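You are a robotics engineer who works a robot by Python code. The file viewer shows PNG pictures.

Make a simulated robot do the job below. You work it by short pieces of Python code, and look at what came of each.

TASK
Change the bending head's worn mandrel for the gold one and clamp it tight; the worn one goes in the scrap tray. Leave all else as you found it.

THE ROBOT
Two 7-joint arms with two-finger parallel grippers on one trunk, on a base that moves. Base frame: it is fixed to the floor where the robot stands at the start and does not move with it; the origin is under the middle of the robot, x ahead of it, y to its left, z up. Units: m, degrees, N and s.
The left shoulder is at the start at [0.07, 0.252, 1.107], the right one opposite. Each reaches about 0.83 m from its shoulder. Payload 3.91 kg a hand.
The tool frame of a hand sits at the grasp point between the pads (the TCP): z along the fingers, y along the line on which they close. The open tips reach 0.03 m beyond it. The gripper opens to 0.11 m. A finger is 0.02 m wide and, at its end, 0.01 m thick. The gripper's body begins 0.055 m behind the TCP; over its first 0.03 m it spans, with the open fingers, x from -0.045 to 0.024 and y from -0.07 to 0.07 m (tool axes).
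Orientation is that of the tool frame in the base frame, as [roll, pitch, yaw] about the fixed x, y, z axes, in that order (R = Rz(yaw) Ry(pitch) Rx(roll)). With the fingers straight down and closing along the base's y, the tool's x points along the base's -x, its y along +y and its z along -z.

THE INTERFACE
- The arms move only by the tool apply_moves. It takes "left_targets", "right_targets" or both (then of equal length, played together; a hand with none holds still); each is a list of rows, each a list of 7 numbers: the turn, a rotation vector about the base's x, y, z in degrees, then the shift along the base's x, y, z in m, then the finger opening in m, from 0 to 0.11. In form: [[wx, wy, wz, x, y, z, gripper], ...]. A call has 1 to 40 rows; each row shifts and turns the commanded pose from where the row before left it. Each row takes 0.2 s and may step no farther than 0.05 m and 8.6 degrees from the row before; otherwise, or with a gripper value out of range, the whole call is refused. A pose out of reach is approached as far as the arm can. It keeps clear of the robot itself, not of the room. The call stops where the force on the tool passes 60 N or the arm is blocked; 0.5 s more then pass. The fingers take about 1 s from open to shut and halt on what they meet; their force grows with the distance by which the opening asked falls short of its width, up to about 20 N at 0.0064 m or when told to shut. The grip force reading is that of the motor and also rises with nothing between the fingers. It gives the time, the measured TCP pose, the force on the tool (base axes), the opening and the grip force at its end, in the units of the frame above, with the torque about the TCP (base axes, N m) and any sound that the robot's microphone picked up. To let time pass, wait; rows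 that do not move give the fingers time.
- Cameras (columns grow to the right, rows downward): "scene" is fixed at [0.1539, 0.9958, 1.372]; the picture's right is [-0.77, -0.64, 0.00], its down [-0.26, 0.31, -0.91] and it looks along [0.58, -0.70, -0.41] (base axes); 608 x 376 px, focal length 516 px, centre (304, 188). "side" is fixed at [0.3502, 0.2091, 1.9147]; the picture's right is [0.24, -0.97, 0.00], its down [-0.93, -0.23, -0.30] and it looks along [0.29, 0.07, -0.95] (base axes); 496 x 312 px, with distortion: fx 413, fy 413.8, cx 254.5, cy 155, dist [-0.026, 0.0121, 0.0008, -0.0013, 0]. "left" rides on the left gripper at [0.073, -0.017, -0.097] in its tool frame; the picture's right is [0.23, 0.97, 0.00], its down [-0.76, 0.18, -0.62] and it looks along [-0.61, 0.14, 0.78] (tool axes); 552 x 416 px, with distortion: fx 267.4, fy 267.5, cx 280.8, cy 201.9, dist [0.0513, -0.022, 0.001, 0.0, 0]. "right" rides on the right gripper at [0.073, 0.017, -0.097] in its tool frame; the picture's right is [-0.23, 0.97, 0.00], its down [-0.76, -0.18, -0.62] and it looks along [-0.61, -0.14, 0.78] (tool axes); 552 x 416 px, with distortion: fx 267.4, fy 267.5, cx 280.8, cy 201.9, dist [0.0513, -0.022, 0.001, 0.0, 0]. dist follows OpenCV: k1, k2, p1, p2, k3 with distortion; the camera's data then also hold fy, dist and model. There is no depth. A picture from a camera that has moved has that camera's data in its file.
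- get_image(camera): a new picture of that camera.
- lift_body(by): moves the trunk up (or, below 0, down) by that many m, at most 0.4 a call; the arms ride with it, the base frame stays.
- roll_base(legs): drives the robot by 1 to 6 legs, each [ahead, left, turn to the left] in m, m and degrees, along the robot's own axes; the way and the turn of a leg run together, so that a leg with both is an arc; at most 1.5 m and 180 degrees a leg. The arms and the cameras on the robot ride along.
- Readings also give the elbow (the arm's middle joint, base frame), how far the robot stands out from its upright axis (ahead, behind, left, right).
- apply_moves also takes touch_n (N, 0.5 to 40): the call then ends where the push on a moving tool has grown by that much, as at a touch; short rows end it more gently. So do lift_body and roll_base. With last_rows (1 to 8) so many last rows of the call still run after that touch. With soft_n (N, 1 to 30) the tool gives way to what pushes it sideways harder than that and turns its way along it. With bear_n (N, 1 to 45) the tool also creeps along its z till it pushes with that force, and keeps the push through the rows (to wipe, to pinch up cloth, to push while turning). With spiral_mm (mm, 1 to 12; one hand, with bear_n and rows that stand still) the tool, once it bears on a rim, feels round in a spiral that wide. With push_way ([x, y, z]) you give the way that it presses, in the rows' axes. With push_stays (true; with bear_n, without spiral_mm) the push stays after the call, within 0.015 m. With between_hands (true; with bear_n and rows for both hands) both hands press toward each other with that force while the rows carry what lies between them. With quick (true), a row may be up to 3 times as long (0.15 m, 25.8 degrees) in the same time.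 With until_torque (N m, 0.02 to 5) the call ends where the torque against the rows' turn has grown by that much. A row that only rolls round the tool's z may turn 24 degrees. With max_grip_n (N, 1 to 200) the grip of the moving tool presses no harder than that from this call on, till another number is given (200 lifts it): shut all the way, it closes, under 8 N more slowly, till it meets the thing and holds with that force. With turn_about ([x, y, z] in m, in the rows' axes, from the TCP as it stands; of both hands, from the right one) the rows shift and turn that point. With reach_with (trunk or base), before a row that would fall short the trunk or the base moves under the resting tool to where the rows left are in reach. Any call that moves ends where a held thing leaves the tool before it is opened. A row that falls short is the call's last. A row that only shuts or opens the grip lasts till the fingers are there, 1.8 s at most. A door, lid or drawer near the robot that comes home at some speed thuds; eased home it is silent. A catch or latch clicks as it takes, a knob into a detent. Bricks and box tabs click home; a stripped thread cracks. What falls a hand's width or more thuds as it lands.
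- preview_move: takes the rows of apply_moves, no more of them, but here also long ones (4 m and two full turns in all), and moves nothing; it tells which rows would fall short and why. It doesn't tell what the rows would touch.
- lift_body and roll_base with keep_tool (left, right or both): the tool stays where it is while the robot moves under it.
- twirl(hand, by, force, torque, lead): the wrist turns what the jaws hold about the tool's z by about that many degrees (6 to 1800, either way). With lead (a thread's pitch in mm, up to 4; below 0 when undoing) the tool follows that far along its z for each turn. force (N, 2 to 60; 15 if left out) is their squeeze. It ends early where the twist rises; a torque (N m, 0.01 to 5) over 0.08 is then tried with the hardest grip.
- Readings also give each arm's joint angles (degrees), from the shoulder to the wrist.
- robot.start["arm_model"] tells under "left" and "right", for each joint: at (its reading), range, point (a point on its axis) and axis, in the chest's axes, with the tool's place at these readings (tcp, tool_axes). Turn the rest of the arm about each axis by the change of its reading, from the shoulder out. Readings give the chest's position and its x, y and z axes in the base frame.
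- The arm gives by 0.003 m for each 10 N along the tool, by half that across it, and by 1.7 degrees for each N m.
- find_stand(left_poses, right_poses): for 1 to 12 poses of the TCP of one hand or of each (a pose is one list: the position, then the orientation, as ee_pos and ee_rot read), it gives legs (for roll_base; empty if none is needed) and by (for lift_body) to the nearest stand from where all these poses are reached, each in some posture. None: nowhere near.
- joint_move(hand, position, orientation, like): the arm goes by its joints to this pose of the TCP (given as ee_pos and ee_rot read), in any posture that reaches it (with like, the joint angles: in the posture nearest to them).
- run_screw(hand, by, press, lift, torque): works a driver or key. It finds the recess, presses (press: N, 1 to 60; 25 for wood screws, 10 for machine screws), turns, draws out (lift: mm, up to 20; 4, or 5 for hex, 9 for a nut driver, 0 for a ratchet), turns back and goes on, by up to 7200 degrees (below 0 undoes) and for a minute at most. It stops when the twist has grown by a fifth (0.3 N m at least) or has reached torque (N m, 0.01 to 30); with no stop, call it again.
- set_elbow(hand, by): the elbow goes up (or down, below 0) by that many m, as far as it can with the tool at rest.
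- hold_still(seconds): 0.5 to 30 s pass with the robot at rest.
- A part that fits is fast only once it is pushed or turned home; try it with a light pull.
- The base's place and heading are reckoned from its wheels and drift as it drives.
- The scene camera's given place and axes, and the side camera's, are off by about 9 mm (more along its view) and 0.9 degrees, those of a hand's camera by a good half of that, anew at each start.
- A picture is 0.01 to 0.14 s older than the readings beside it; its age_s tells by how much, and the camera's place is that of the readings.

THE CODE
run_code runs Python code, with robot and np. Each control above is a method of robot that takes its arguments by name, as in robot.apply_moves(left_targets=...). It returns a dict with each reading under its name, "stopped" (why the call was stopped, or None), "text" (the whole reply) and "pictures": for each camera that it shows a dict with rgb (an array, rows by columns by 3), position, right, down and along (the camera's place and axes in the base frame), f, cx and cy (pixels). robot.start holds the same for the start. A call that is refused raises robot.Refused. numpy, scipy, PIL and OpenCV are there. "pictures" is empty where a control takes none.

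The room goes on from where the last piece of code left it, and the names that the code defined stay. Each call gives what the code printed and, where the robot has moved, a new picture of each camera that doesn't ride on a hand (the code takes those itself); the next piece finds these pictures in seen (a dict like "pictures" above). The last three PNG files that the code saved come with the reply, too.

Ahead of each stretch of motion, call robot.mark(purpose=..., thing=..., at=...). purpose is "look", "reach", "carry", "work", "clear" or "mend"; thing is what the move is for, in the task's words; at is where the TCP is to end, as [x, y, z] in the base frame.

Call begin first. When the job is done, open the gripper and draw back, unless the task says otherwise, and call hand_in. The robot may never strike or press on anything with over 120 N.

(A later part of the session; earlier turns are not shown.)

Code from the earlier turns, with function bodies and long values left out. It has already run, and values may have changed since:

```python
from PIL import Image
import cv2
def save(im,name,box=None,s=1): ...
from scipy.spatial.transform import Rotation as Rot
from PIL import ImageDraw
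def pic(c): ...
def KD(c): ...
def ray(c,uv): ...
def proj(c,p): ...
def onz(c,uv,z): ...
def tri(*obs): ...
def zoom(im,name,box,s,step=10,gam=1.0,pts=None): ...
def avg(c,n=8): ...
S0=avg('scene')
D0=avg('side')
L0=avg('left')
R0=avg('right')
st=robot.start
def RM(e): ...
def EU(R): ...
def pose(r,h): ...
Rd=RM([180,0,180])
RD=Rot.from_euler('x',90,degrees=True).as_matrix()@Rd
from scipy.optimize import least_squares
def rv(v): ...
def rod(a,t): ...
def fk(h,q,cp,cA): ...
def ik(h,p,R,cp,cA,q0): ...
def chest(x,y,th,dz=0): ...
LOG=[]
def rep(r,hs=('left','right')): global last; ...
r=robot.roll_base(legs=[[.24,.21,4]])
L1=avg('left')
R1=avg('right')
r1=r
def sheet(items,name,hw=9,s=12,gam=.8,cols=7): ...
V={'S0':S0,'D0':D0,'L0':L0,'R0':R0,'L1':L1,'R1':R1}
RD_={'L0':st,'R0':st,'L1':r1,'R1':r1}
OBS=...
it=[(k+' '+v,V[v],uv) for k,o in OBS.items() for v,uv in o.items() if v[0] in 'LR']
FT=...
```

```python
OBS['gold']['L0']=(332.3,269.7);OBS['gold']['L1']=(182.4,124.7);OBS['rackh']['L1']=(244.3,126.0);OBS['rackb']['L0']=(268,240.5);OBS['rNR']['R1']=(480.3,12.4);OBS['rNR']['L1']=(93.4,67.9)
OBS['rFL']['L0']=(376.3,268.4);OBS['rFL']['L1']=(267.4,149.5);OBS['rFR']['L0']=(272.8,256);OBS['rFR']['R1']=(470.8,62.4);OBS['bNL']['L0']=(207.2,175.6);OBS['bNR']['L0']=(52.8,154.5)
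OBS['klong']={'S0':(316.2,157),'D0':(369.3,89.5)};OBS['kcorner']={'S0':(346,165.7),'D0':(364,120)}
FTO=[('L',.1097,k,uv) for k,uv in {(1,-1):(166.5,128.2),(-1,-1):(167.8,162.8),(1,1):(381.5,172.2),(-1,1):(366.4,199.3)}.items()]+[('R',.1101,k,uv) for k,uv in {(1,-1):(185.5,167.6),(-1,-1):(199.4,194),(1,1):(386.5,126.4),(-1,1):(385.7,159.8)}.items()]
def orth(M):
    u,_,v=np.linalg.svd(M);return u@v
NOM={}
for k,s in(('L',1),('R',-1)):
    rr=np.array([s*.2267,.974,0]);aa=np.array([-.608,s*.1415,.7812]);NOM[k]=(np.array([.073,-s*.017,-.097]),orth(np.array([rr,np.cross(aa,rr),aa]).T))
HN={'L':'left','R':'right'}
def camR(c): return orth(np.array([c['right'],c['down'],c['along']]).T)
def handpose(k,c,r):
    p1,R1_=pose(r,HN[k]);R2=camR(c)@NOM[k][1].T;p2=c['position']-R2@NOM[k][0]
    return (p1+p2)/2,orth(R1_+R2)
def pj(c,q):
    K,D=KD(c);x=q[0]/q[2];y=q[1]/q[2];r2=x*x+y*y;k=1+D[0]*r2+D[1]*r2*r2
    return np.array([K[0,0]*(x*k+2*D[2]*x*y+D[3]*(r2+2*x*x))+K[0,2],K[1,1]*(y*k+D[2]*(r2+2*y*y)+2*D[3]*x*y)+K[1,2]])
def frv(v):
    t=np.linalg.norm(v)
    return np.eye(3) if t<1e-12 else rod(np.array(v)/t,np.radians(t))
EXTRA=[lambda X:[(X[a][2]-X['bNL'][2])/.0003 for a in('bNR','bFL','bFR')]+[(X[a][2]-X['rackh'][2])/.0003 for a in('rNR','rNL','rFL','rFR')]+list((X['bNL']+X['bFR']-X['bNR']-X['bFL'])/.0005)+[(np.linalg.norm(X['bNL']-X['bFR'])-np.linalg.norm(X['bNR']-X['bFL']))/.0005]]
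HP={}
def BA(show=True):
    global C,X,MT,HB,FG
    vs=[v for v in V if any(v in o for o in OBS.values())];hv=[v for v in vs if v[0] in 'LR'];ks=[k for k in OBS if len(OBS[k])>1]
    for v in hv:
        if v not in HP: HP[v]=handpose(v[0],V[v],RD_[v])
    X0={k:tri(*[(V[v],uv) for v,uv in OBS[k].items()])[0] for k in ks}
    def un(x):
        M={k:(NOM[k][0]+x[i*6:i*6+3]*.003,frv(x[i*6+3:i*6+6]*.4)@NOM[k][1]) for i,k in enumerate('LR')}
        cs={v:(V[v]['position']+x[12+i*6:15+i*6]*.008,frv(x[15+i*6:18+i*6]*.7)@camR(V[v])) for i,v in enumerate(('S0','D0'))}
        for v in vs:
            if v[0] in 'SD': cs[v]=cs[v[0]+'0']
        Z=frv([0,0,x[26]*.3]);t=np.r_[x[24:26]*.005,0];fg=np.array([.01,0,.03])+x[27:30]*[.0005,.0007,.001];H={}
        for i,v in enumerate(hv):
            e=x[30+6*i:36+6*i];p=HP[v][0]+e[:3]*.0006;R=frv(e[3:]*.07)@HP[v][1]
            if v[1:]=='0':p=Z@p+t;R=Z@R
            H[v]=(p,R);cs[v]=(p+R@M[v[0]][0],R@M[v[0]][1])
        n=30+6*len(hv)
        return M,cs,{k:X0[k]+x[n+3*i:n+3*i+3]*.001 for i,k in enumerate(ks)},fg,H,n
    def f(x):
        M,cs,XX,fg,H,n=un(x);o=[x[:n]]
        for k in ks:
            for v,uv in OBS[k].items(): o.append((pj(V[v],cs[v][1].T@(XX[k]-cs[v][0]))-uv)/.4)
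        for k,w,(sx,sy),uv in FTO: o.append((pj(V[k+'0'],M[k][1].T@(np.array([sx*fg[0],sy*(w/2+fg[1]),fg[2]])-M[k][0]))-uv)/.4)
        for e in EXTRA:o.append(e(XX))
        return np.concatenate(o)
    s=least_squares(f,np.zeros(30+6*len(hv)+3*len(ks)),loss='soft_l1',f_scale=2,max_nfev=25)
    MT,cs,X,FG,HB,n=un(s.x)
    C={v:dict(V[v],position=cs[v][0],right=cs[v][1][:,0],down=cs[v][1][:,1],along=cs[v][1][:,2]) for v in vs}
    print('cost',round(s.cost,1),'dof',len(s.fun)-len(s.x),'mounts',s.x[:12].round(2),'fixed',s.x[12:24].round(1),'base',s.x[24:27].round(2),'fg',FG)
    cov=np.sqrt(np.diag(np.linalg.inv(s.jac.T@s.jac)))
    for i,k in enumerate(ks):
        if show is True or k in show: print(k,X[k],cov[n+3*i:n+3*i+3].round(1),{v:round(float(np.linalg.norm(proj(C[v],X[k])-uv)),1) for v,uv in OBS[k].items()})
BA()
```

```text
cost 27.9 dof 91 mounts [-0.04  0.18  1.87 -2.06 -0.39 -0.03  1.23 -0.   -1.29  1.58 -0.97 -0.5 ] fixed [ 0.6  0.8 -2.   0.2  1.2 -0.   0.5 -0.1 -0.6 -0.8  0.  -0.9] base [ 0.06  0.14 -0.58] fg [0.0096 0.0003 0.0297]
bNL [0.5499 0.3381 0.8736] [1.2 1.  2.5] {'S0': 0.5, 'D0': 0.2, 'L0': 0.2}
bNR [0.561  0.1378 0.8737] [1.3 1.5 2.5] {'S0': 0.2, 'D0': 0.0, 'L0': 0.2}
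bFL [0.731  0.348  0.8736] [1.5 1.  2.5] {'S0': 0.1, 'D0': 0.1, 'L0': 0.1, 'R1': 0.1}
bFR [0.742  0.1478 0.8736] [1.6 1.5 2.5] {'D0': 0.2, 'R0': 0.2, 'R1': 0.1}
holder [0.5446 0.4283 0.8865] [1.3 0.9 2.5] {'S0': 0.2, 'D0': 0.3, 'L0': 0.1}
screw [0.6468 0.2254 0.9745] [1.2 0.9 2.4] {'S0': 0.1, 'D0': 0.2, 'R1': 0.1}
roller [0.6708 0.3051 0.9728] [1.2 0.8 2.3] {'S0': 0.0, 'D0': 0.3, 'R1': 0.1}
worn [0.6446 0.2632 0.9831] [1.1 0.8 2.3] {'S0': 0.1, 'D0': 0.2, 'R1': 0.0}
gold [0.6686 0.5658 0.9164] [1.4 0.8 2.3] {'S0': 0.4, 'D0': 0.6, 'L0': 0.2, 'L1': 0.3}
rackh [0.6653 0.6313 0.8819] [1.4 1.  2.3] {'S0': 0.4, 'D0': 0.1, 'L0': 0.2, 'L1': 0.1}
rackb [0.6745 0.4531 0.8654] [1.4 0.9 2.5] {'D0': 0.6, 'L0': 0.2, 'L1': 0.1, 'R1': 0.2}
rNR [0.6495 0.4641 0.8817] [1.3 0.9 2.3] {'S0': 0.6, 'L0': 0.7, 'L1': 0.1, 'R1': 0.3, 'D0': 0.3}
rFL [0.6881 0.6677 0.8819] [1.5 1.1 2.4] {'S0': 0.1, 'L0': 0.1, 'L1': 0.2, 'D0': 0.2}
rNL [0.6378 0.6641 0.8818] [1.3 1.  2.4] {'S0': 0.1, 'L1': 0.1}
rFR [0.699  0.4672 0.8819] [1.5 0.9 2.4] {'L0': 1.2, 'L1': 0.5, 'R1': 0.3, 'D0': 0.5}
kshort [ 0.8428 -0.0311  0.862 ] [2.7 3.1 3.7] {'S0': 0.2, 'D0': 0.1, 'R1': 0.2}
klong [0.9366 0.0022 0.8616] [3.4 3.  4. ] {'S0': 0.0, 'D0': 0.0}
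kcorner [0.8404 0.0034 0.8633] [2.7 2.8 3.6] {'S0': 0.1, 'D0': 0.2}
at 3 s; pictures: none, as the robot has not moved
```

```python
from scipy.interpolate import PchipInterpolator
from scipy.spatial.transform import Slerp
CUR={'left':HB['L1'],'right':HB['R1']};GR={'left':.11,'right':.11}
def lg(R): return Rot.from_matrix(R).as_rotvec(degrees=True)
def path(h,wps,n=None,v=.04,w=7.5,ease=True):
    ps=[CUR[h][0]];Rs=[CUR[h][1]];gs=[GR[h]]
    for p,R,g in wps: ps.append(np.array(p,float));Rs.append(Rs[-1] if R is None else R);gs.append(gs[-1] if g is None else g)
    d=[max(np.linalg.norm(ps[i+1]-ps[i])/v,np.linalg.norm(lg(Rs[i+1]@Rs[i].T))/w,.05) for i in range(len(ps)-1)]
    s=np.r_[0,np.cumsum(d)];Pf=PchipInterpolator(s,np.array(ps));Sf=Slerp(s,Rot.from_matrix(Rs))
    N=n or max(2,int(np.ceil(s[-1]))+(2 if ease else 0))
    while True:
        wt=np.ones(N)
        if ease and N>2: wt[0]=wt[-1]=.4
        if ease and N>5: wt[1]=wt[-2]=.8
        u=np.clip(np.r_[0,np.cumsum(wt)]/wt.sum()*s[-1],0,s[-1]);PP=Pf(u);RR=Sf(u).as_matrix()
        rows=np.array([[*lg(RR[i+1]@RR[i].T),*(PP[i+1]-PP[i]),np.interp(u[i+1],s,gs)] for i in range(N)])
        if n or(np.linalg.norm(rows[:,3:6],axis=1).max()<.0495 and np.linalg.norm(rows[:,:3],axis=1).max()<8.5): return rows,(ps[-1],Rs[-1])
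        N+=1
def plan(left=None,right=None,n=None,v=.04,w=7.5,ease=True):
    W={h:x for h,x in(('left',left),('right',right)) if x}
    N=n or max(len(path(h,x,None,v,w,ease)[0]) for h,x in W.items())
    return {h:path(h,x,N,v,w,ease) for h,x in W.items()}
def prev(**k):
    pl=plan(**k);print(robot.preview_move(**{h+'_targets':x[0].tolist() for h,x in pl.items()})['text'])
def go(left=None,right=None,n=None,v=.04,w=7.5,ease=True,**kw):
    pl=plan(left,right,n,v,w,ease)
    r=robot.apply_moves(**{h+'_targets':x[0].tolist() for h,x in pl.items()},**kw);rep(r,list(pl))
    for h,x in pl.items():
        GR[h]=float(x[0][-1][6]);m=meas(h,r)
        print('  off',((m[0]-x[1][0])*1000).round(1),lg(m[1]@x[1][1].T).round(2))
        CUR[h]=m if(r['stopped'] or 'bear_n' in kw or 'soft_n' in kw) else x[1]
    return r
def meas(h,r=None): return handpose(h[0].upper(),pic(h),r or last)
def view(name,n=8):
    k=name[0];c=avg(HN[k],n);V[name]=c;RD_[name]=last;HP[name]=handpose(k,c,last);p,R=HP[name];M=R@MT[k][1]
    C[name]=dict(c,position=p+R@MT[k][0],right=M[:,0],down=M[:,1],along=M[:,2]);return C[name]
def toolcam(name):
    k=name[0];M=MT[k][1];return dict(V[name],position=MT[k][0],right=M[:,0],down=M[:,1],along=M[:,2])
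w=[([.82,.07,1.06],None,.07),([.908,.003,.965],rv([0,0,-.7])@Rd,.04)]
prev(right=w)
robot.mark(purpose='reach',thing='hex key',at=[.908,.003,.89])
r=go(right=w);c=view('R2');save(c,'a.png',None,2.5);print(r['chest position'],r['chest axes'])
```

```text
every row is in reach
t 5.6 stopped None
right [0.908, 0.0022, 0.9639] [-179.8, 0.1, 179.6] F [-0.1, -0.6, 0.3] T [0.03, 0.03, -0.02] w 0.0402 0.1 q [126.2, 28.4, -95.8, 57.4, 96.3, -91.4, 33.2] el [0.6345, -0.1354, 1.1447]
   right joints allow a turn about the tool's z of [140.0, -200.0]
  off [ 1.3 -1.1 -1. ] [-0.14 -0.06  0.27]
[0.2867, 0.2228, 1.1188] [[0.8716, 0.0607, -0.4864], [-0.0695, 0.9976, 0.0001], [0.4852, 0.0337, 0.8737]]
at 6 s; pictures: scene, side, a.png
```

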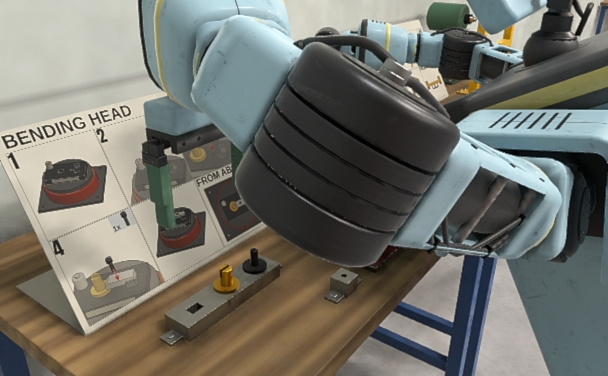

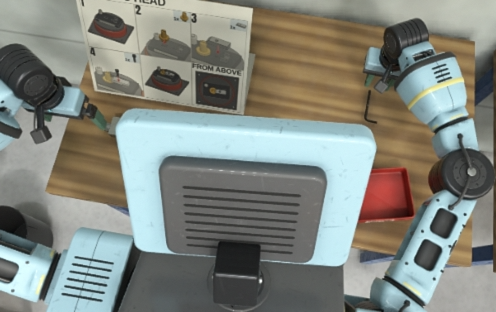

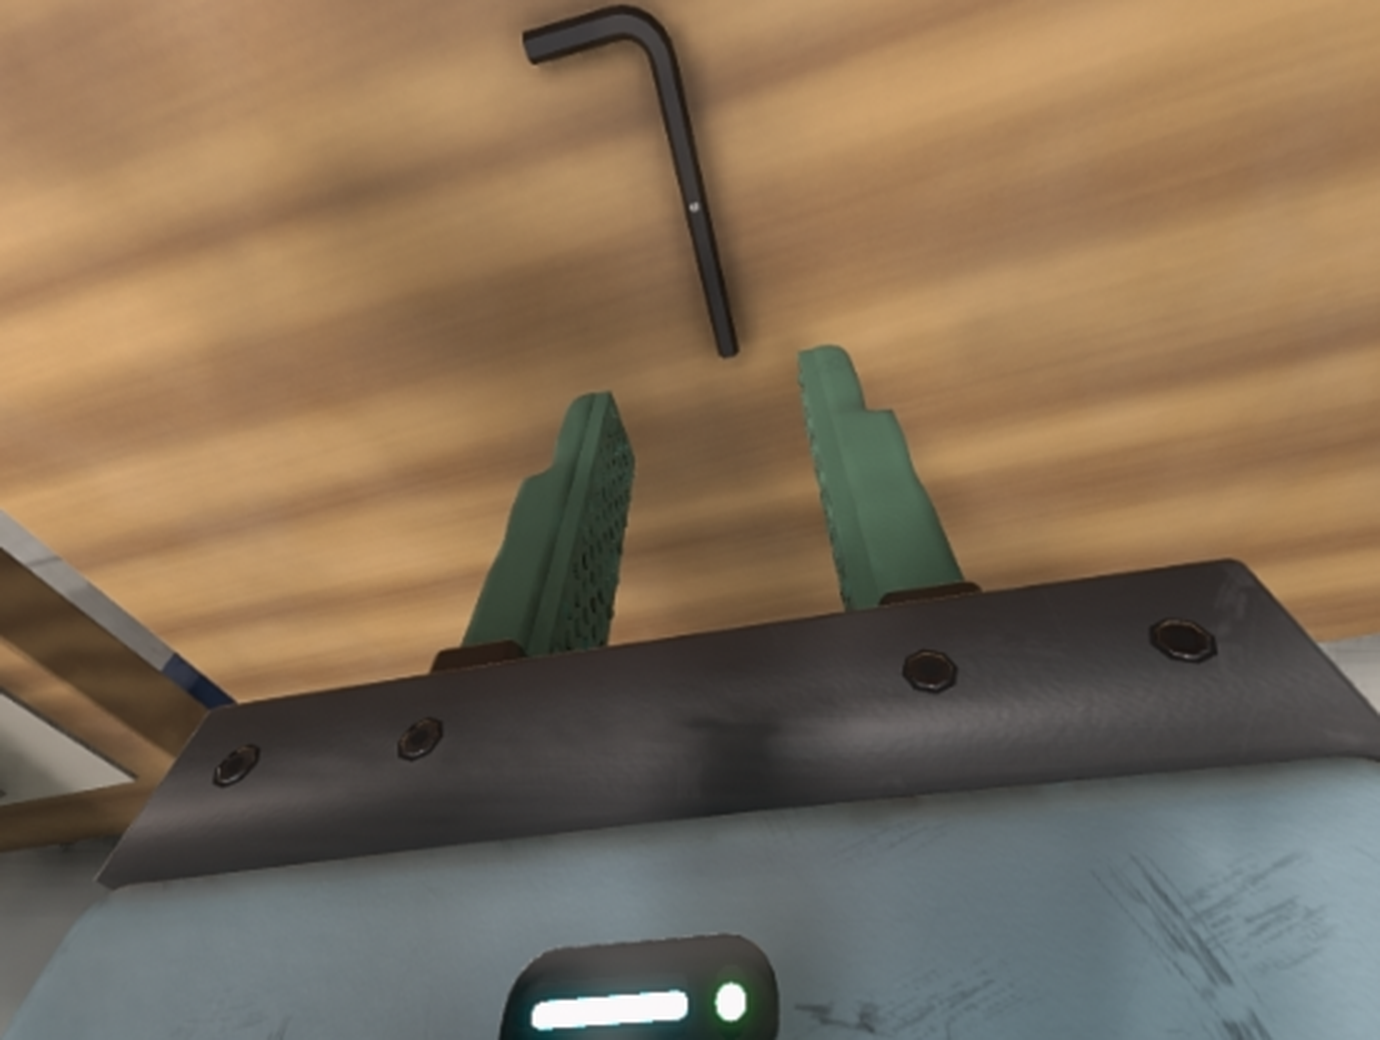

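```python
zoom(c,'a.png',(195,0,345,195),6,10,gam=.6,pts=proj(c,[X['kshort'],X['klong'],X['kcorner']]))
tc=toolcam('R2')
it=[(str((sx,sy)),c,proj(tc,[sx*FG[0],sy*(.0201+FG[1]),FG[2]])) for sx in(1,-1) for sy in(-1,1)]+[('ks',c,(211,19)),('kl',c,(291.2,141.3)),('six',c,(277.3,82.3))]
sheet(it,'b.png')
p,R=pose(r,'right');cc=V['R2'];print(R.T@(cc['position']-p),R.T@cc['right'],R.T@cc['along'])
```

```text
[ 0.0702  0.0163 -0.0974] [-0.2277  0.9737 -0.0019] [-0.6069 -0.1403  0.7824]
at 6 s; pictures: a.png, b.png
```

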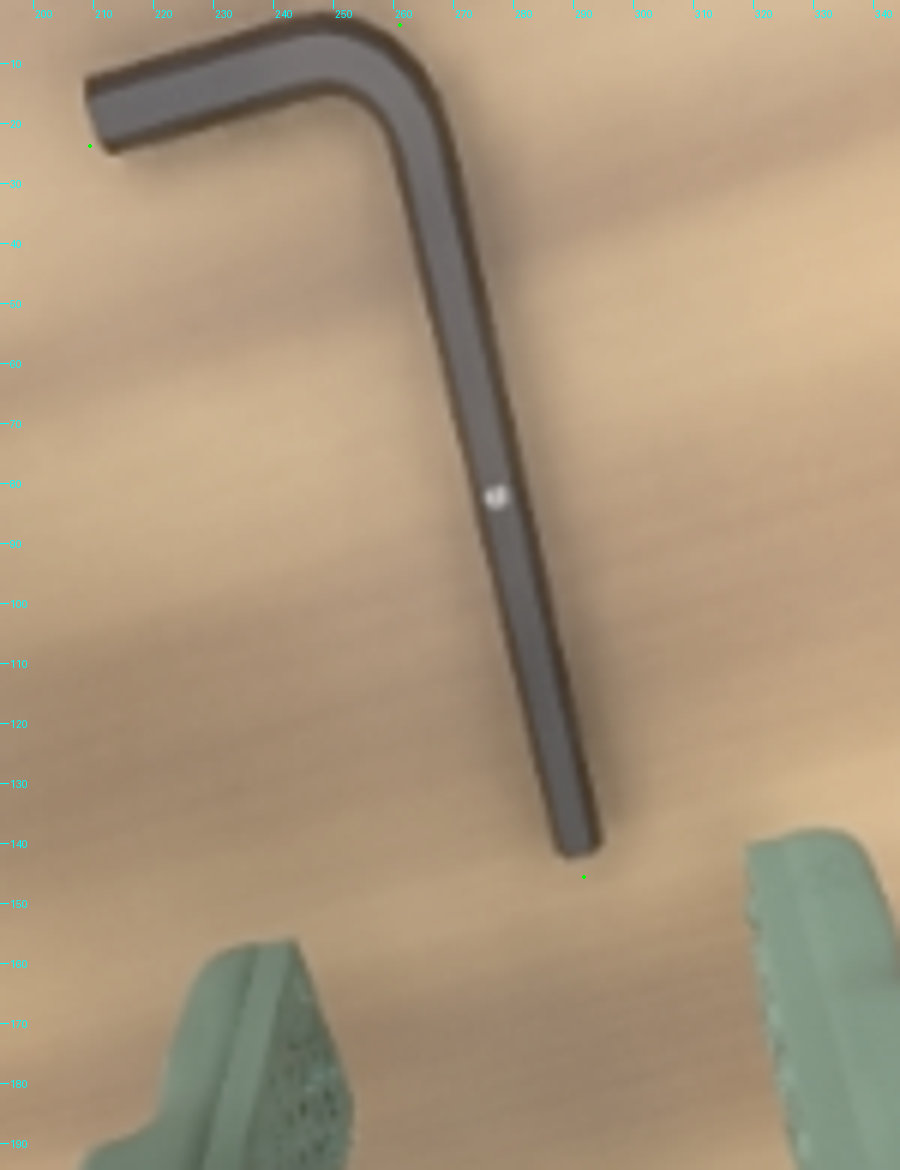

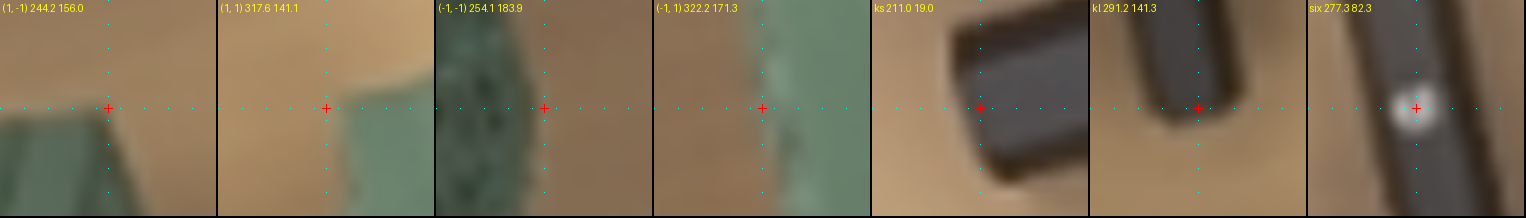

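```python
FTO+=[('R',.0402,(1,-1),(243.6,156.0)),('R',.0402,(1,1),(318.6,140.3)),('R',.0402,(-1,-1),(253.5,183.5))]
OBS['kshort']['R2']=(210,18.8);OBS['klong']['R2']=(291,140.6);OBS['six']={'R2':(277.2,82.2),'D0':(366.9,104.9)}
EXTRA.append(lambda X:[(X['kshort'][2]-X['klong'][2])/.0003,(X['six'][2]-X['klong'][2]-.003)/.0003])
BA(['kshort','klong','six','screw','bFR','rackb'])
c=C['R2'];z=X['klong'][2]
for uv in[(210,18.8),(240,9.7),(265.6,30),(277.2,82.2),(291,140.6)]:print(onz(c,uv,z))
print(HB['R2'][0],EU(HB['R2'][1]))
```

```text
cost 35.1 dof 104 mounts [-0.07  0.01  1.2  -2.41  0.32 -0.09  1.13 -0.05 -2.02  1.36 -0.16 -0.51] fixed [ 0.8  0.8 -1.9  0.2  1.4 -0.2  0.9 -0.3 -0.4 -0.6  0.4 -1. ] base [-0.04  0.24 -0.74] fg [0.0097 0.0007 0.0289]
bFR [0.7399 0.148  0.8738] [1.  0.9 1.9] {'D0': 0.1, 'R0': 0.2, 'R1': 0.0}
screw [0.6456 0.2253 0.9742] [0.8 0.7 2. ] {'S0': 0.0, 'D0': 0.2, 'R1': 0.1}
rackb [0.6725 0.4536 0.8661] [1.  0.8 1.9] {'D0': 0.6, 'L0': 0.2, 'L1': 0.1, 'R1': 0.2}
kshort [ 0.84   -0.0303  0.8616] [0.8 0.8 2.2] {'S0': 0.1, 'D0': 0.2, 'R1': 0.3, 'R2': 0.1}
klong [0.9325 0.0025 0.8616] [1.2 0.8 2.3] {'S0': 0.3, 'D0': 0.4, 'R2': 0.2}
six [0.8848 0.0024 0.8646] [1.  0.7 2.3] {'R2': 0.1, 'D0': 0.4}
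[ 0.84   -0.0303  0.8616]
[ 0.8399 -0.0103  0.8616]
[0.8535 0.0023 0.8616]
[0.8856 0.0021 0.8616]
[0.9323 0.0024 0.8616]
[0.9096 0.0019 0.9643] [-179.863     0.0726  179.5781]
at 6 s; pictures: none, as the robot has not moved
```

```python
CUR['right']=(np.array([.9092,.0022,.9645]),rv([-.08,-.04,-.5])@Rd)
r=go(right=[([.905,.0023,.896],Rd,.022)],v=.03)
c=view('R3');
r=go(right=[([.905,.0023,.882],None,None)],n=10,ease=False,touch_n=2.5);print(r['text'][:300])
c=view('R4');save(c,'a.png',None,2.5)
```

```text
t 7.2 stopped None
right [0.905, 0.0046, 0.896] [179.9, -0.3, -179.9] F [-0.6, -0.3, -0.3] T [0.01, -0.02, -0.02] w 0.021 0.2 q [119.5, 29.5, -95.6, 59.7, 93.2, -85.6, 33.9] el [0.6332, -0.1447, 1.1086]
   right joints allow a turn about the tool's z of [140.0, -200.0]
  off [ 0.1  1.5 -0.1] [0.12 0.3  0.15]
t 9.1 stopped stopped in row 7 (right hand): the force on the tool changed by as much as was asked; the commanded pose now lies on the row's line, as far along as the tool got
right [0.9032, 0.003, 0.8888] [179.9, -0.3, -179.9] F [0.4, 0.6, -1.1] T [0.0, -0.01, 0.04] w 0.021 0.1 q [118.9, 29.7, -95.5, 60.0, 92.9, -85.2, 34.1] el [0.6355, -0.1456, 1.1076]
   right joints allow a turn about the tool's z of [130.0, -200.0]
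   stopped in row 7 (right hand) the force on the tool changed by as much as was asked; the commanded pose now lies on the row's line, as far along as the tool got
  off [-1.1  0.2  7.8] [0.09 0.28 0.05]
clock: 9.1
left_ee_pos: [0.5945, 0.6514, 1.1116]
left_ee_rot: [-179.9, -0.1, -175.9]
left_ft_force: [0.3, 0.1, -0.5]
left_ft_torque: [-0.02, 0.0, 0.01]
left_width: 0.1097
left_finger_force: 0.1
left_joint angles: [19.2, 113.9, 29.6, 113.2, 119.2, -96.6, 33.3]
left_elbow: [0.3177, 0.7758, 1.2494]
rig
at 9 s; pictures: scene, side, a.png
```

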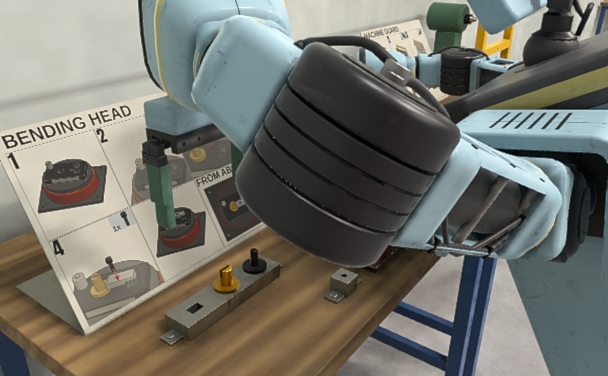

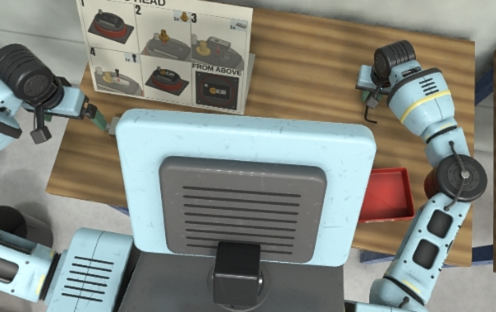

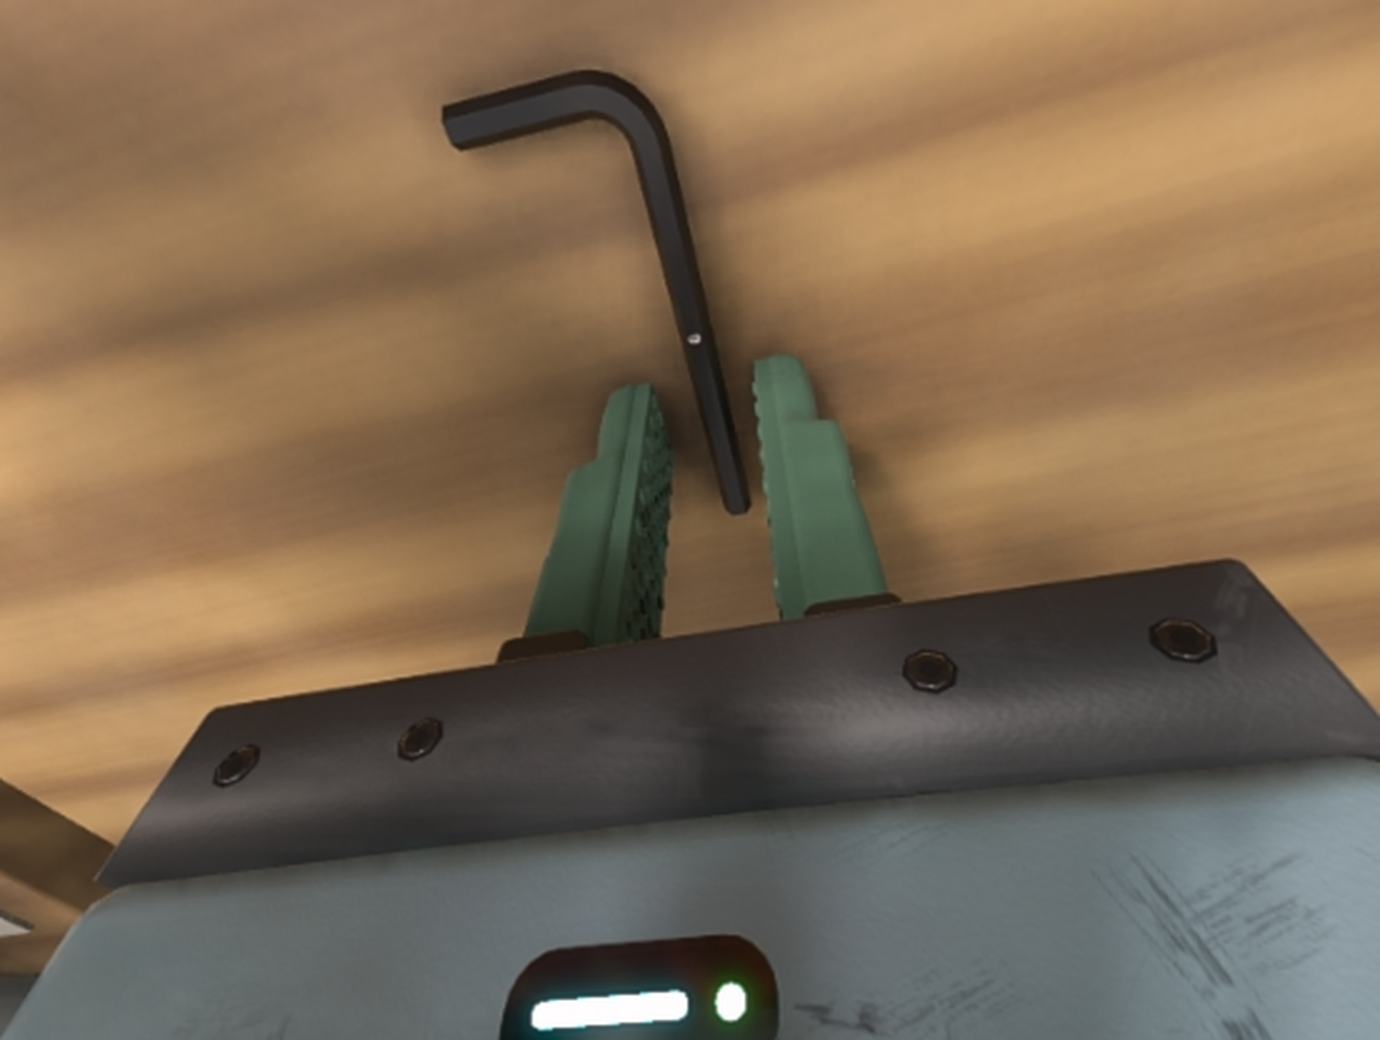

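```python
def blob(c,uv,hw=4,sign=1):
    g=c['rgb'].astype(float).mean(2)*sign;u,v=int(round(uv[0])),int(round(uv[1]));a=g[v-hw:v+hw+1,u-hw:u+hw+1]
    a=np.clip(a-(a.max()+np.median(a))/2,0,None);yy,xx=np.mgrid[-hw:hw+1,-hw:hw+1];return(u+(a*xx).sum()/a.sum(),v+(a*yy).sum()/a.sum())
it=[(k+v,C[v],proj(C[v],X[k])) for v in('R3','R4') for k in('kshort','klong','six')]
sheet(it,'a.png',hw=12,cols=3)
tc=toolcam('R4')
for z in(.024,.026,.028): 
    a,b=onz(tc,(180,51),z),onz(tc,(295,204),z);print(z,a,b,a-b)
```

```text
0.024 [ 0.0646 -0.03    0.024 ] [-0.0265  0.001   0.024 ] [ 0.091  -0.0311  0.    ]
0.026 [ 0.0644 -0.0308  0.026 ] [-0.0281  0.0008  0.026 ] [ 0.0925 -0.0316  0.    ]
0.028 [ 0.0642 -0.0315  0.028 ] [-0.0297  0.0006  0.028 ] [ 0.0939 -0.032   0.    ]
at 9 s; pictures: a.png
```

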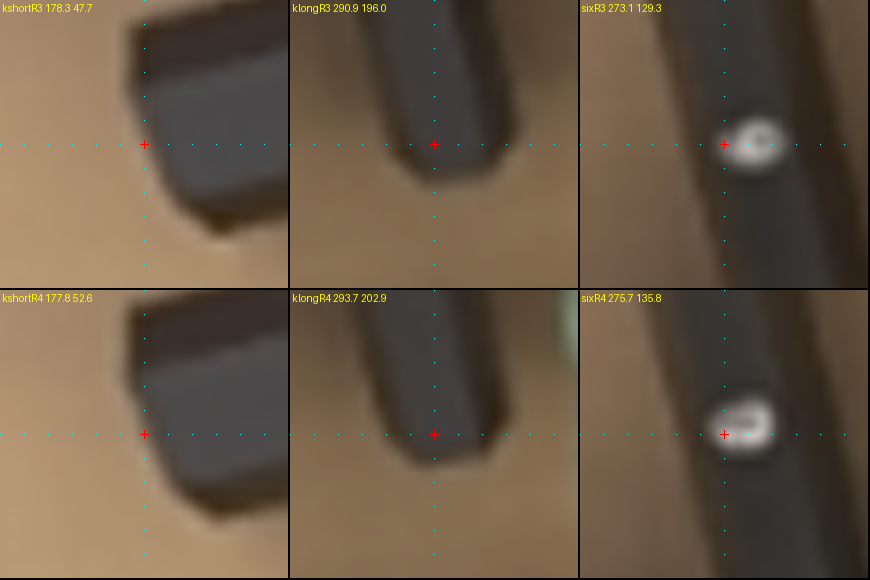

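```python
KEYPOSE=(np.array([.9045,.0023,.8892]),Rd)
def grip(h,w,**kw):
    r=robot.apply_moves(**{h+'_targets':[[0,0,0,0,0,0,w]]},**kw);GR[h]=w;rep(r,[h]);return r
r=grip('right',0.0)
c=view('R5');zoom(c,'a.png',(160,10,360,230),5,10,gam=.7)
```

```text
t 9.9 stopped None
right [0.9032, 0.0031, 0.8888] [179.9, -0.3, -179.9] F [-0.3, 0.1, 0.5] T [0.01, -0.01, 0.02] w 0.006 20.1 q [118.9, 29.7, -95.5, 60.0, 92.9, -85.2, 34.1] el [0.6355, -0.1456, 1.1076]
   left_mean force [0.05, 0.1, 0.06]
   right_mean force [0.16, 0.07, 0.16]
   right joints allow a turn about the tool's z of [130.0, -200.0]
at 10 s; pictures: scene, side, a.png
```

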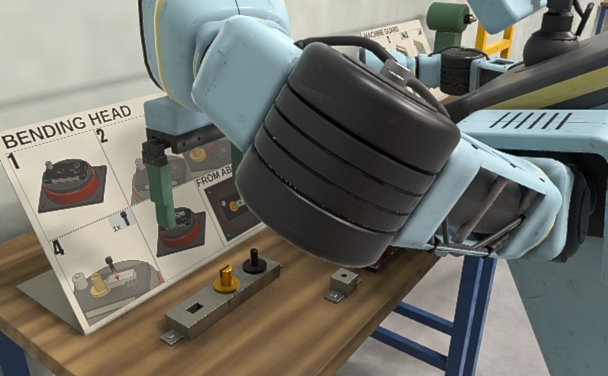

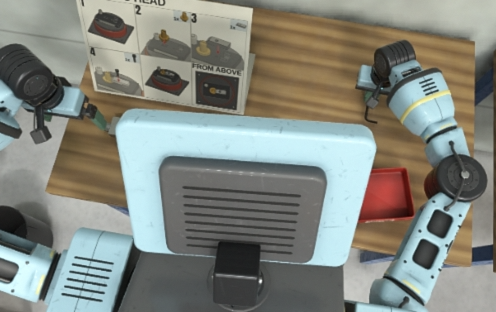

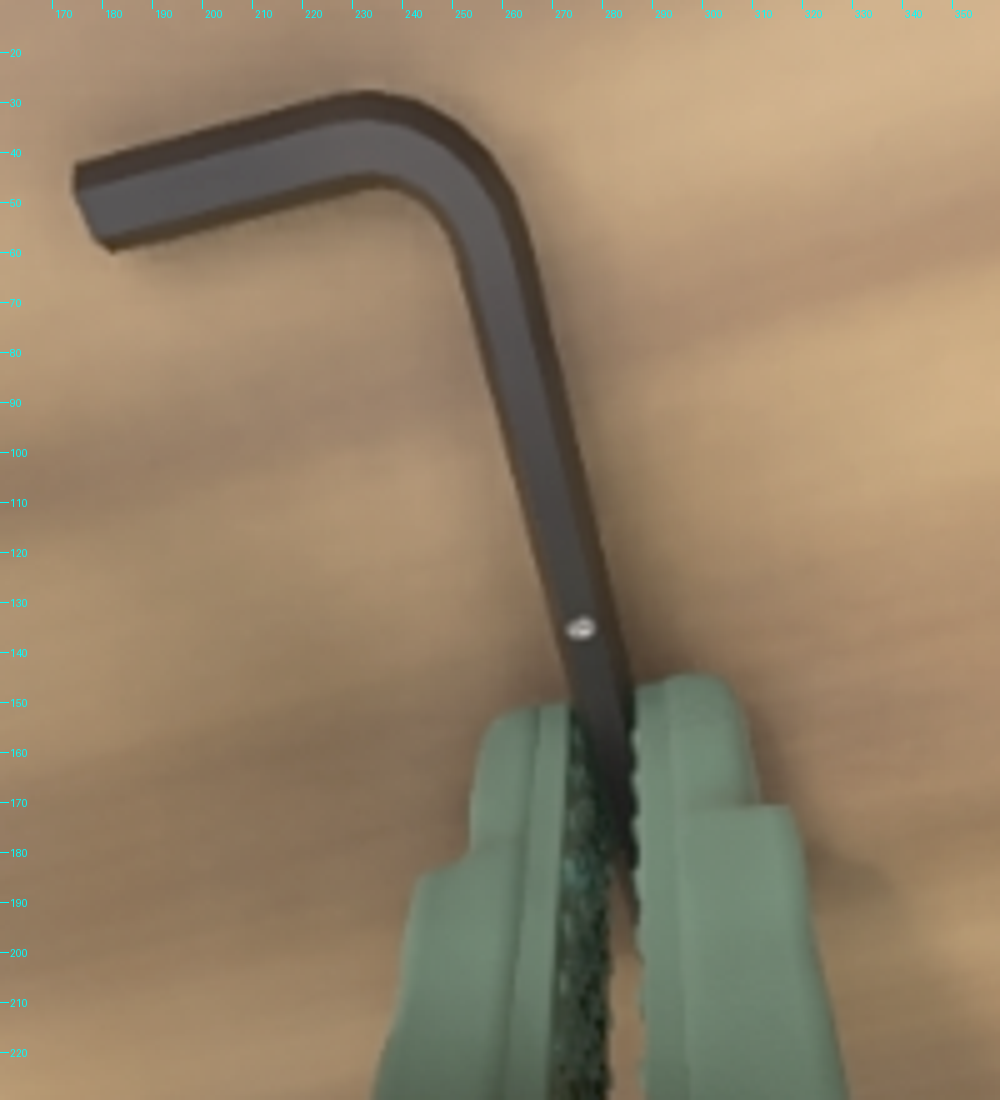

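```python
def rect(c,o,ex,ey,half,res):
    n=int(round(2*half/res));t=(np.arange(n)+.5)*res-half;A,B=np.meshgrid(t,t)
    Pw=np.array(o)+A[...,None]*np.array(ex)+B[...,None]*np.array(ey);uv=proj(c,Pw.reshape(-1,3)).reshape(n,n,2).astype(np.float32)
    return cv2.remap(c['rgb'],uv[...,0],uv[...,1],cv2.INTER_CUBIC)
def top(c,o,half,res,name=None,gam=.6,step=None,circ=(),yaw=0):
    Z=rv([0,0,yaw]);a=rect(c,o,Z@[0,-1,0],Z@[-1,0,0],half,res);I=Image.fromarray((255*(a/255.)**gam).astype(np.uint8));d=ImageDraw.Draw(I);n=I.width;step=step or half/5
    for i in np.arange(-int(half/step),int(half/step)+1):
        for j in np.arange(-int(half/step),int(half/step)+1): d.point([(n/2+i*step/res,n/2+j*step/res)],fill='cyan')
    d.line([(n/2-5,n/2),(n/2+5,n/2)],fill='red');d.line([(n/2,n/2-5),(n/2,n/2+5)],fill='red')
    for q in circ:
        for t in np.arange(0,6.28,.1): d.point([(n/2+q/res*np.cos(t),n/2+q/res*np.sin(t))],fill='lime')
    if name:I.save(name)
    return I
from scipy.ndimage import map_coordinates
def samp(c,Pw):
    uv=proj(c,Pw);return map_coordinates(c['rgb'].astype(float).mean(2),[uv[:,1],uv[:,0]],order=3)
def hexang(c,o):
    t=np.radians(np.arange(0,360,3))
    for q in(.0028,.0031,.0034,.0037):
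        g=samp(c,np.array(o)+q*np.c_[np.cos(t),np.sin(t),0*t]);h=(g*np.exp(6j*t)).mean();print(q,'corner at',(np.degrees(np.angle(-h))/6).round(1),abs(h).round(2))
top(C['R1'],X['screw'],.01,.00003,'a.png',.45,.001);hexang(C['R1'],X['screw'])
tc=toolcam('R5');TIP=onz(tc,(177.7,51),.0262);print(TIP)
def Dpose(a,tip,tilt=(0,0,0)):
    R=rv([0,0,a])@rv(tilt)@RD;return np.array(tip)-R@TIP,R
for a in(0,20,40,60):
    p,R=Dpose(a,X['screw']+[0,0,.015])
    prev(right=[([.895,.005,.96],None,None),([.80,.08,1.05],rv([0,0,a/2])@rv([50,0,0])@Rd,None),(p,R,None)])
```

```text
0.0028 corner at 1.8 0.48
0.0031 corner at 2.9 0.54
0.0034 corner at 3.6 0.42
0.0037 corner at 3.0 0.22
[ 0.0646 -0.0318  0.0262]
every row is in reach
every row is in reach
every row is in reach
every row is in reach
at 10 s; pictures: scene, side, a.png
```

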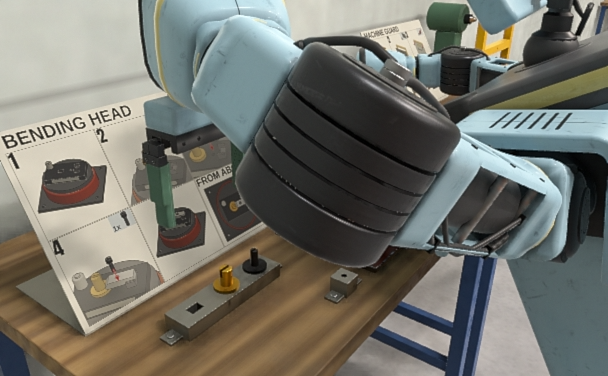

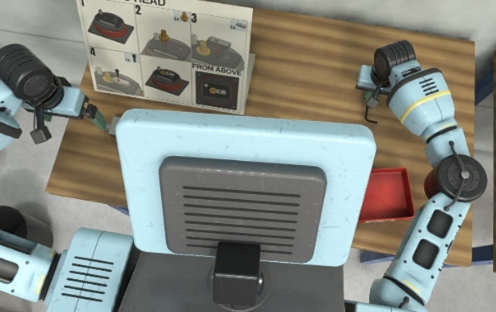

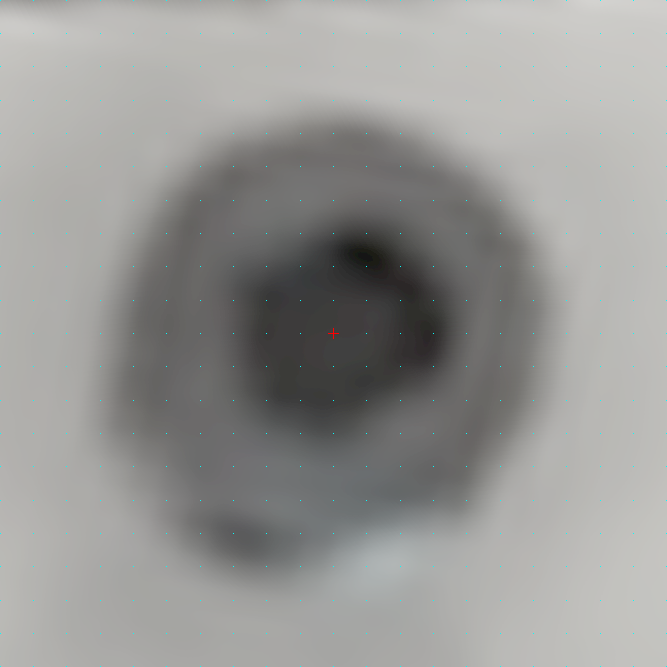

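```python
CUR['right']=(np.array([.9042,.0022,.8893]),rv([.09,.28,.08])@Rd)
CUR['left']=meas('left')
p,R=Dpose(3,X['screw']+[0,-.005,.035])
robot.mark(purpose='carry',thing='hex key',at=list(Dpose(3,X['screw'])[0]))
r=go(right=[([.90,.004,.94],None,None),([.81,.08,1.05],rv([40,0,0])@Rd,None),(p,R,None)],
     left=[([.59,.47,1.09],rv([0,0,3.1])@Rd,.06),([.61,.305,1.05],rv([0,0,3.1])@Rd,.028)],w=6.5)
c=view('R6');save(c,'a.png',None,2.5);c=view('L6');save(c,'b.png',None,2.5)
```

```text
t 13.8 stopped None
left [0.6036, 0.3492, 1.0627] [-179.8, 0.0, -177.3] F [-0.4, 0.3, -0.8] T [0.04, 0.0, 0.0] w 0.0329 0.0 q [-37.0, 146.5, 91.1, 120.8, 114.4, -91.7, 86.8] el [0.5424, 0.6535, 1.2306]
right [0.7245, 0.1786, 1.0432] [97.1, -0.3, -177.8] F [-0.3, 0.3, -0.5] T [-0.01, -0.01, 0.02] w 0.006 19.8 q [90.9, 50.4, -61.4, 111.0, 137.8, -38.4, 29.5] el [0.5467, -0.2529, 1.0111]
   left hand out of reach, approached as far as the arm can row 16 (row 16: joint 2 at its end (1 is at the shoulder); short by 0.024 m and 0.0 degrees)
   left joints allow a turn about the tool's z of [260.0, -80.0]
   right joints allow a turn about the tool's z of [160.0, -220.0]
  off [-7.8 45.3 12.5] [-0.24 -0.02 -0.32]
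  off [ 13.5 -19.    3.1] [-7.07  0.   -0.73]
at 14 s; pictures: scene, side, a.png, b.png
```

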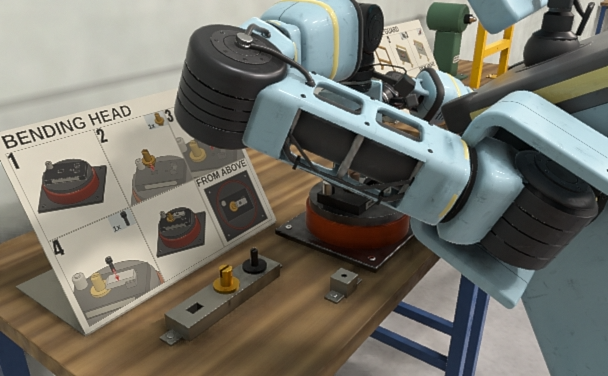

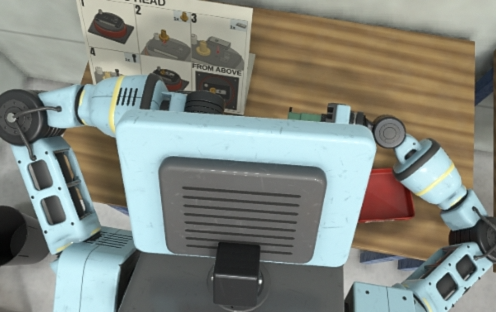

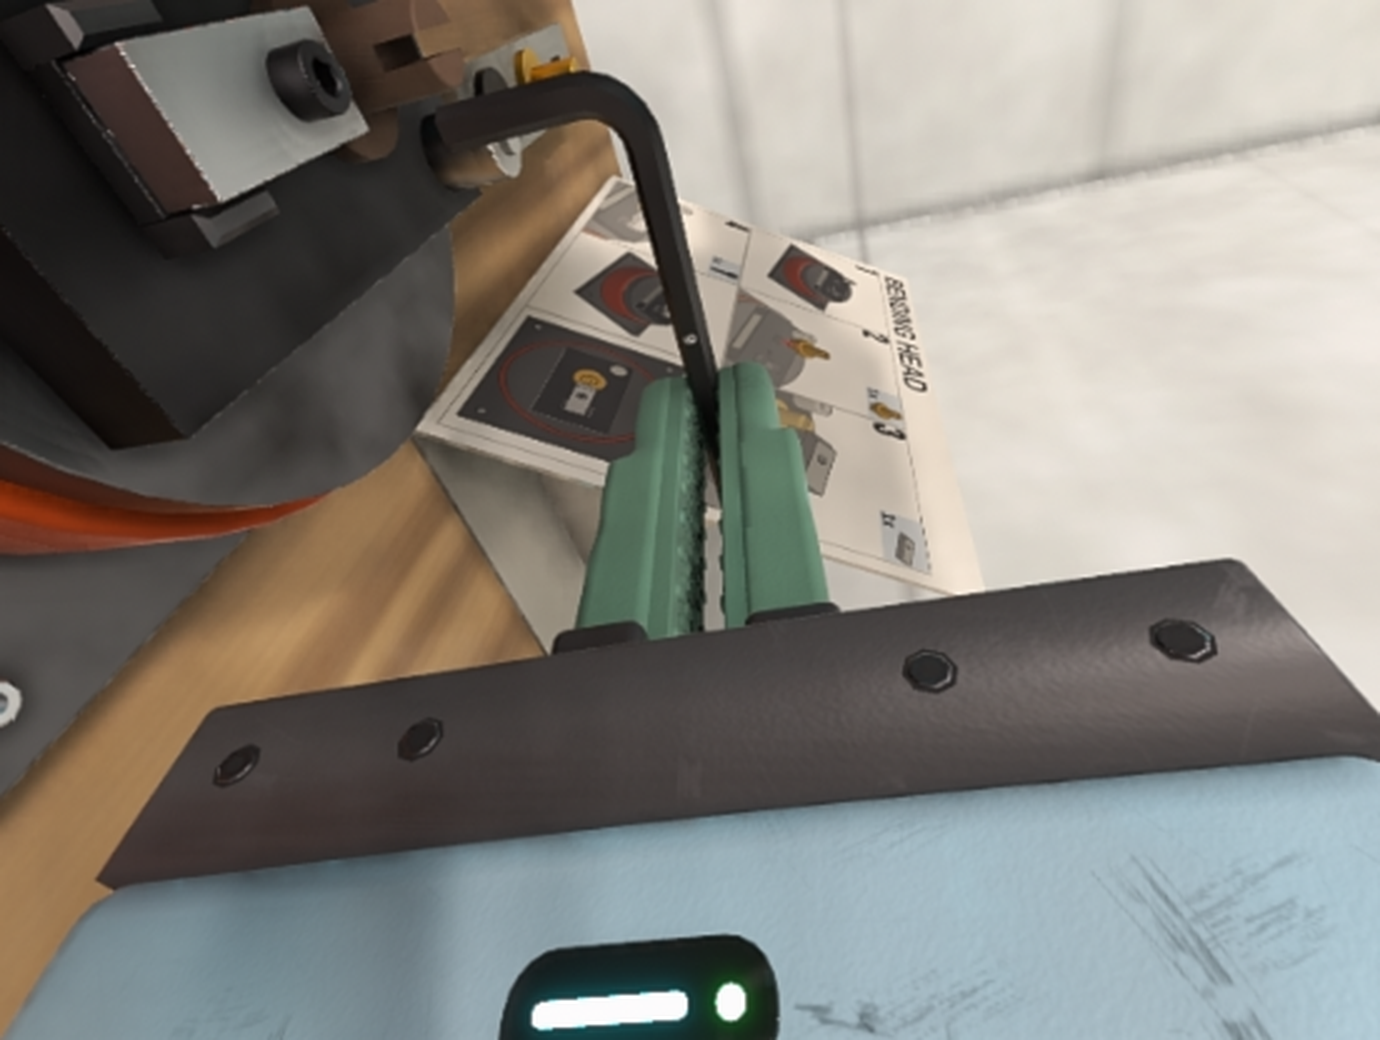

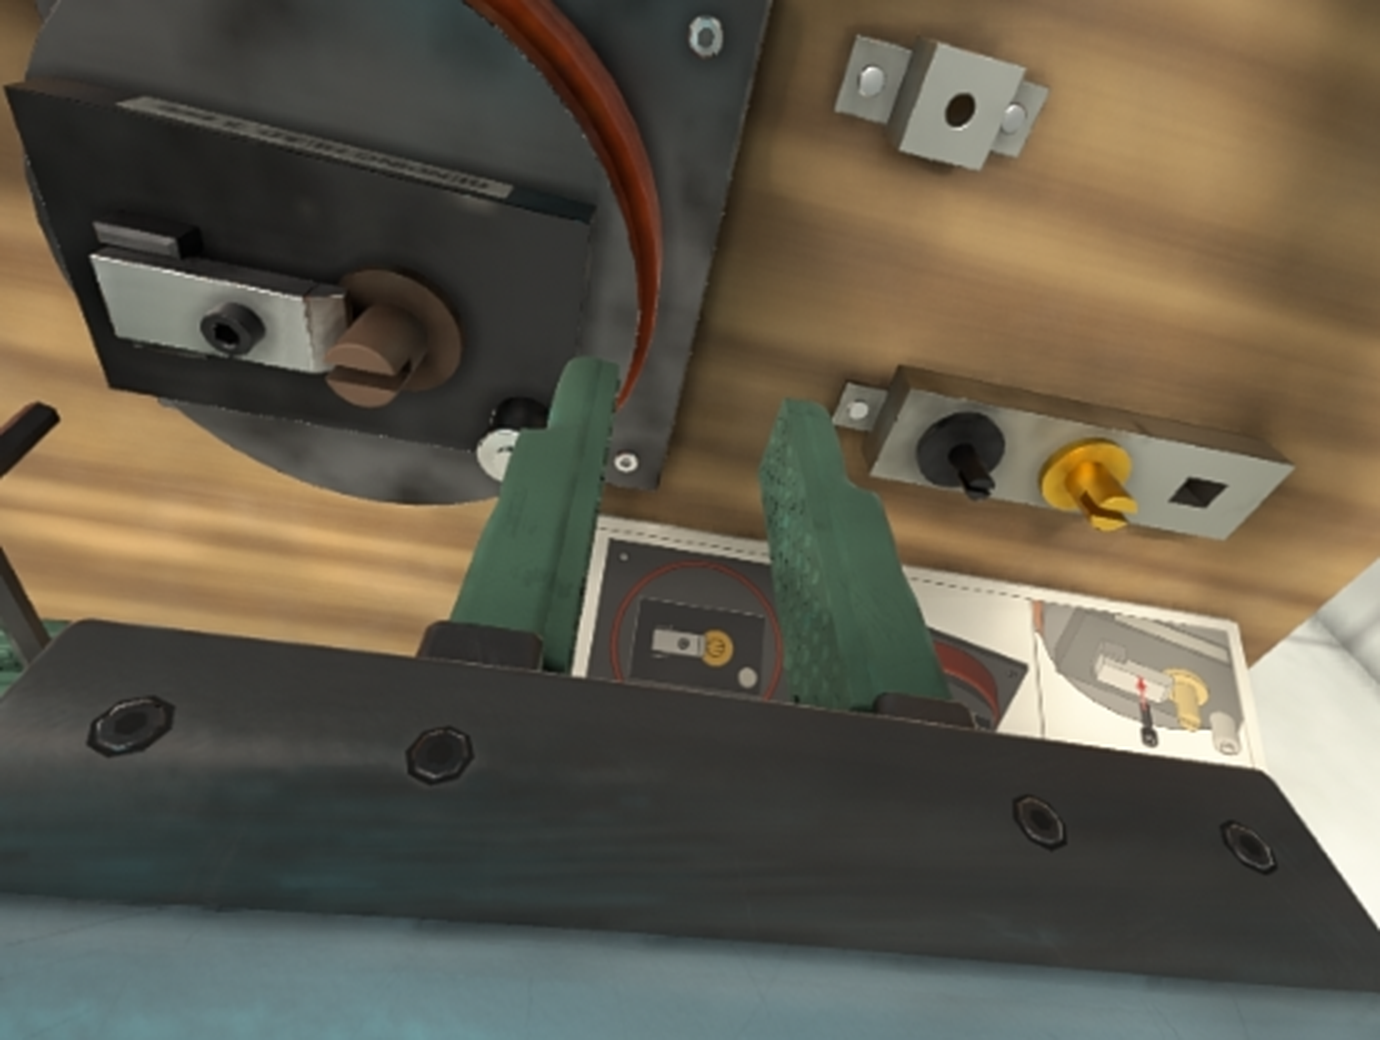

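```python
def go(left=None,right=None,n=None,v=.04,w=7.5,ease=True,check=True,**kw):
    pl=plan(left,right,n,v,w,ease);a={h+'_targets':x[0].tolist() for h,x in pl.items()}
    if check:
        t=robot.preview_move(**a)['text']
        if 'every row is in reach' not in t: raise RuntimeError(t)
    r=robot.apply_moves(**a,**kw);rep(r,list(pl))
    for h,x in pl.items():
        GR[h]=float(x[0][-1][6]);m=meas(h,r);e=m[0]-x[1][0]
        print('  off',(e*1000).round(1),lg(m[1]@x[1][1].T).round(2))
        CUR[h]=m if(r['stopped'] or 'bear_n' in kw or 'soft_n' in kw or np.linalg.norm(e)>.006) else x[1]
    return r
GR['left']=.033
c=C['L6']
zoom(c,'a.png',(25,75,195,175),9,10,gam=.6)
zoom(C['R6'],'b.png',(10,0,200,110),8,10,gam=.6)
it=[(k,c,proj(c,X[k])) for k in('bNL','bFL','holder','screw','worn','gold','rackh','rackb','rNR','rFL','rNL','rFR')]+[('screw',C['R6'],proj(C['R6'],X['screw'])),('six',C['R6'],(275.8,135.2)),('six5',C['R5'],(275.8,135.2))]
tc=toolcam('L6')
it+=[(str((sx,sy)),c,proj(tc,[sx*FG[0],sy*(.01645+FG[1]),FG[2]])) for sx in(1,-1) for sy in(-1,1)]
sheet(it,'c.png',hw=12,s=9)
```

```text
at 14 s; pictures: a.png, b.png, c.png
```

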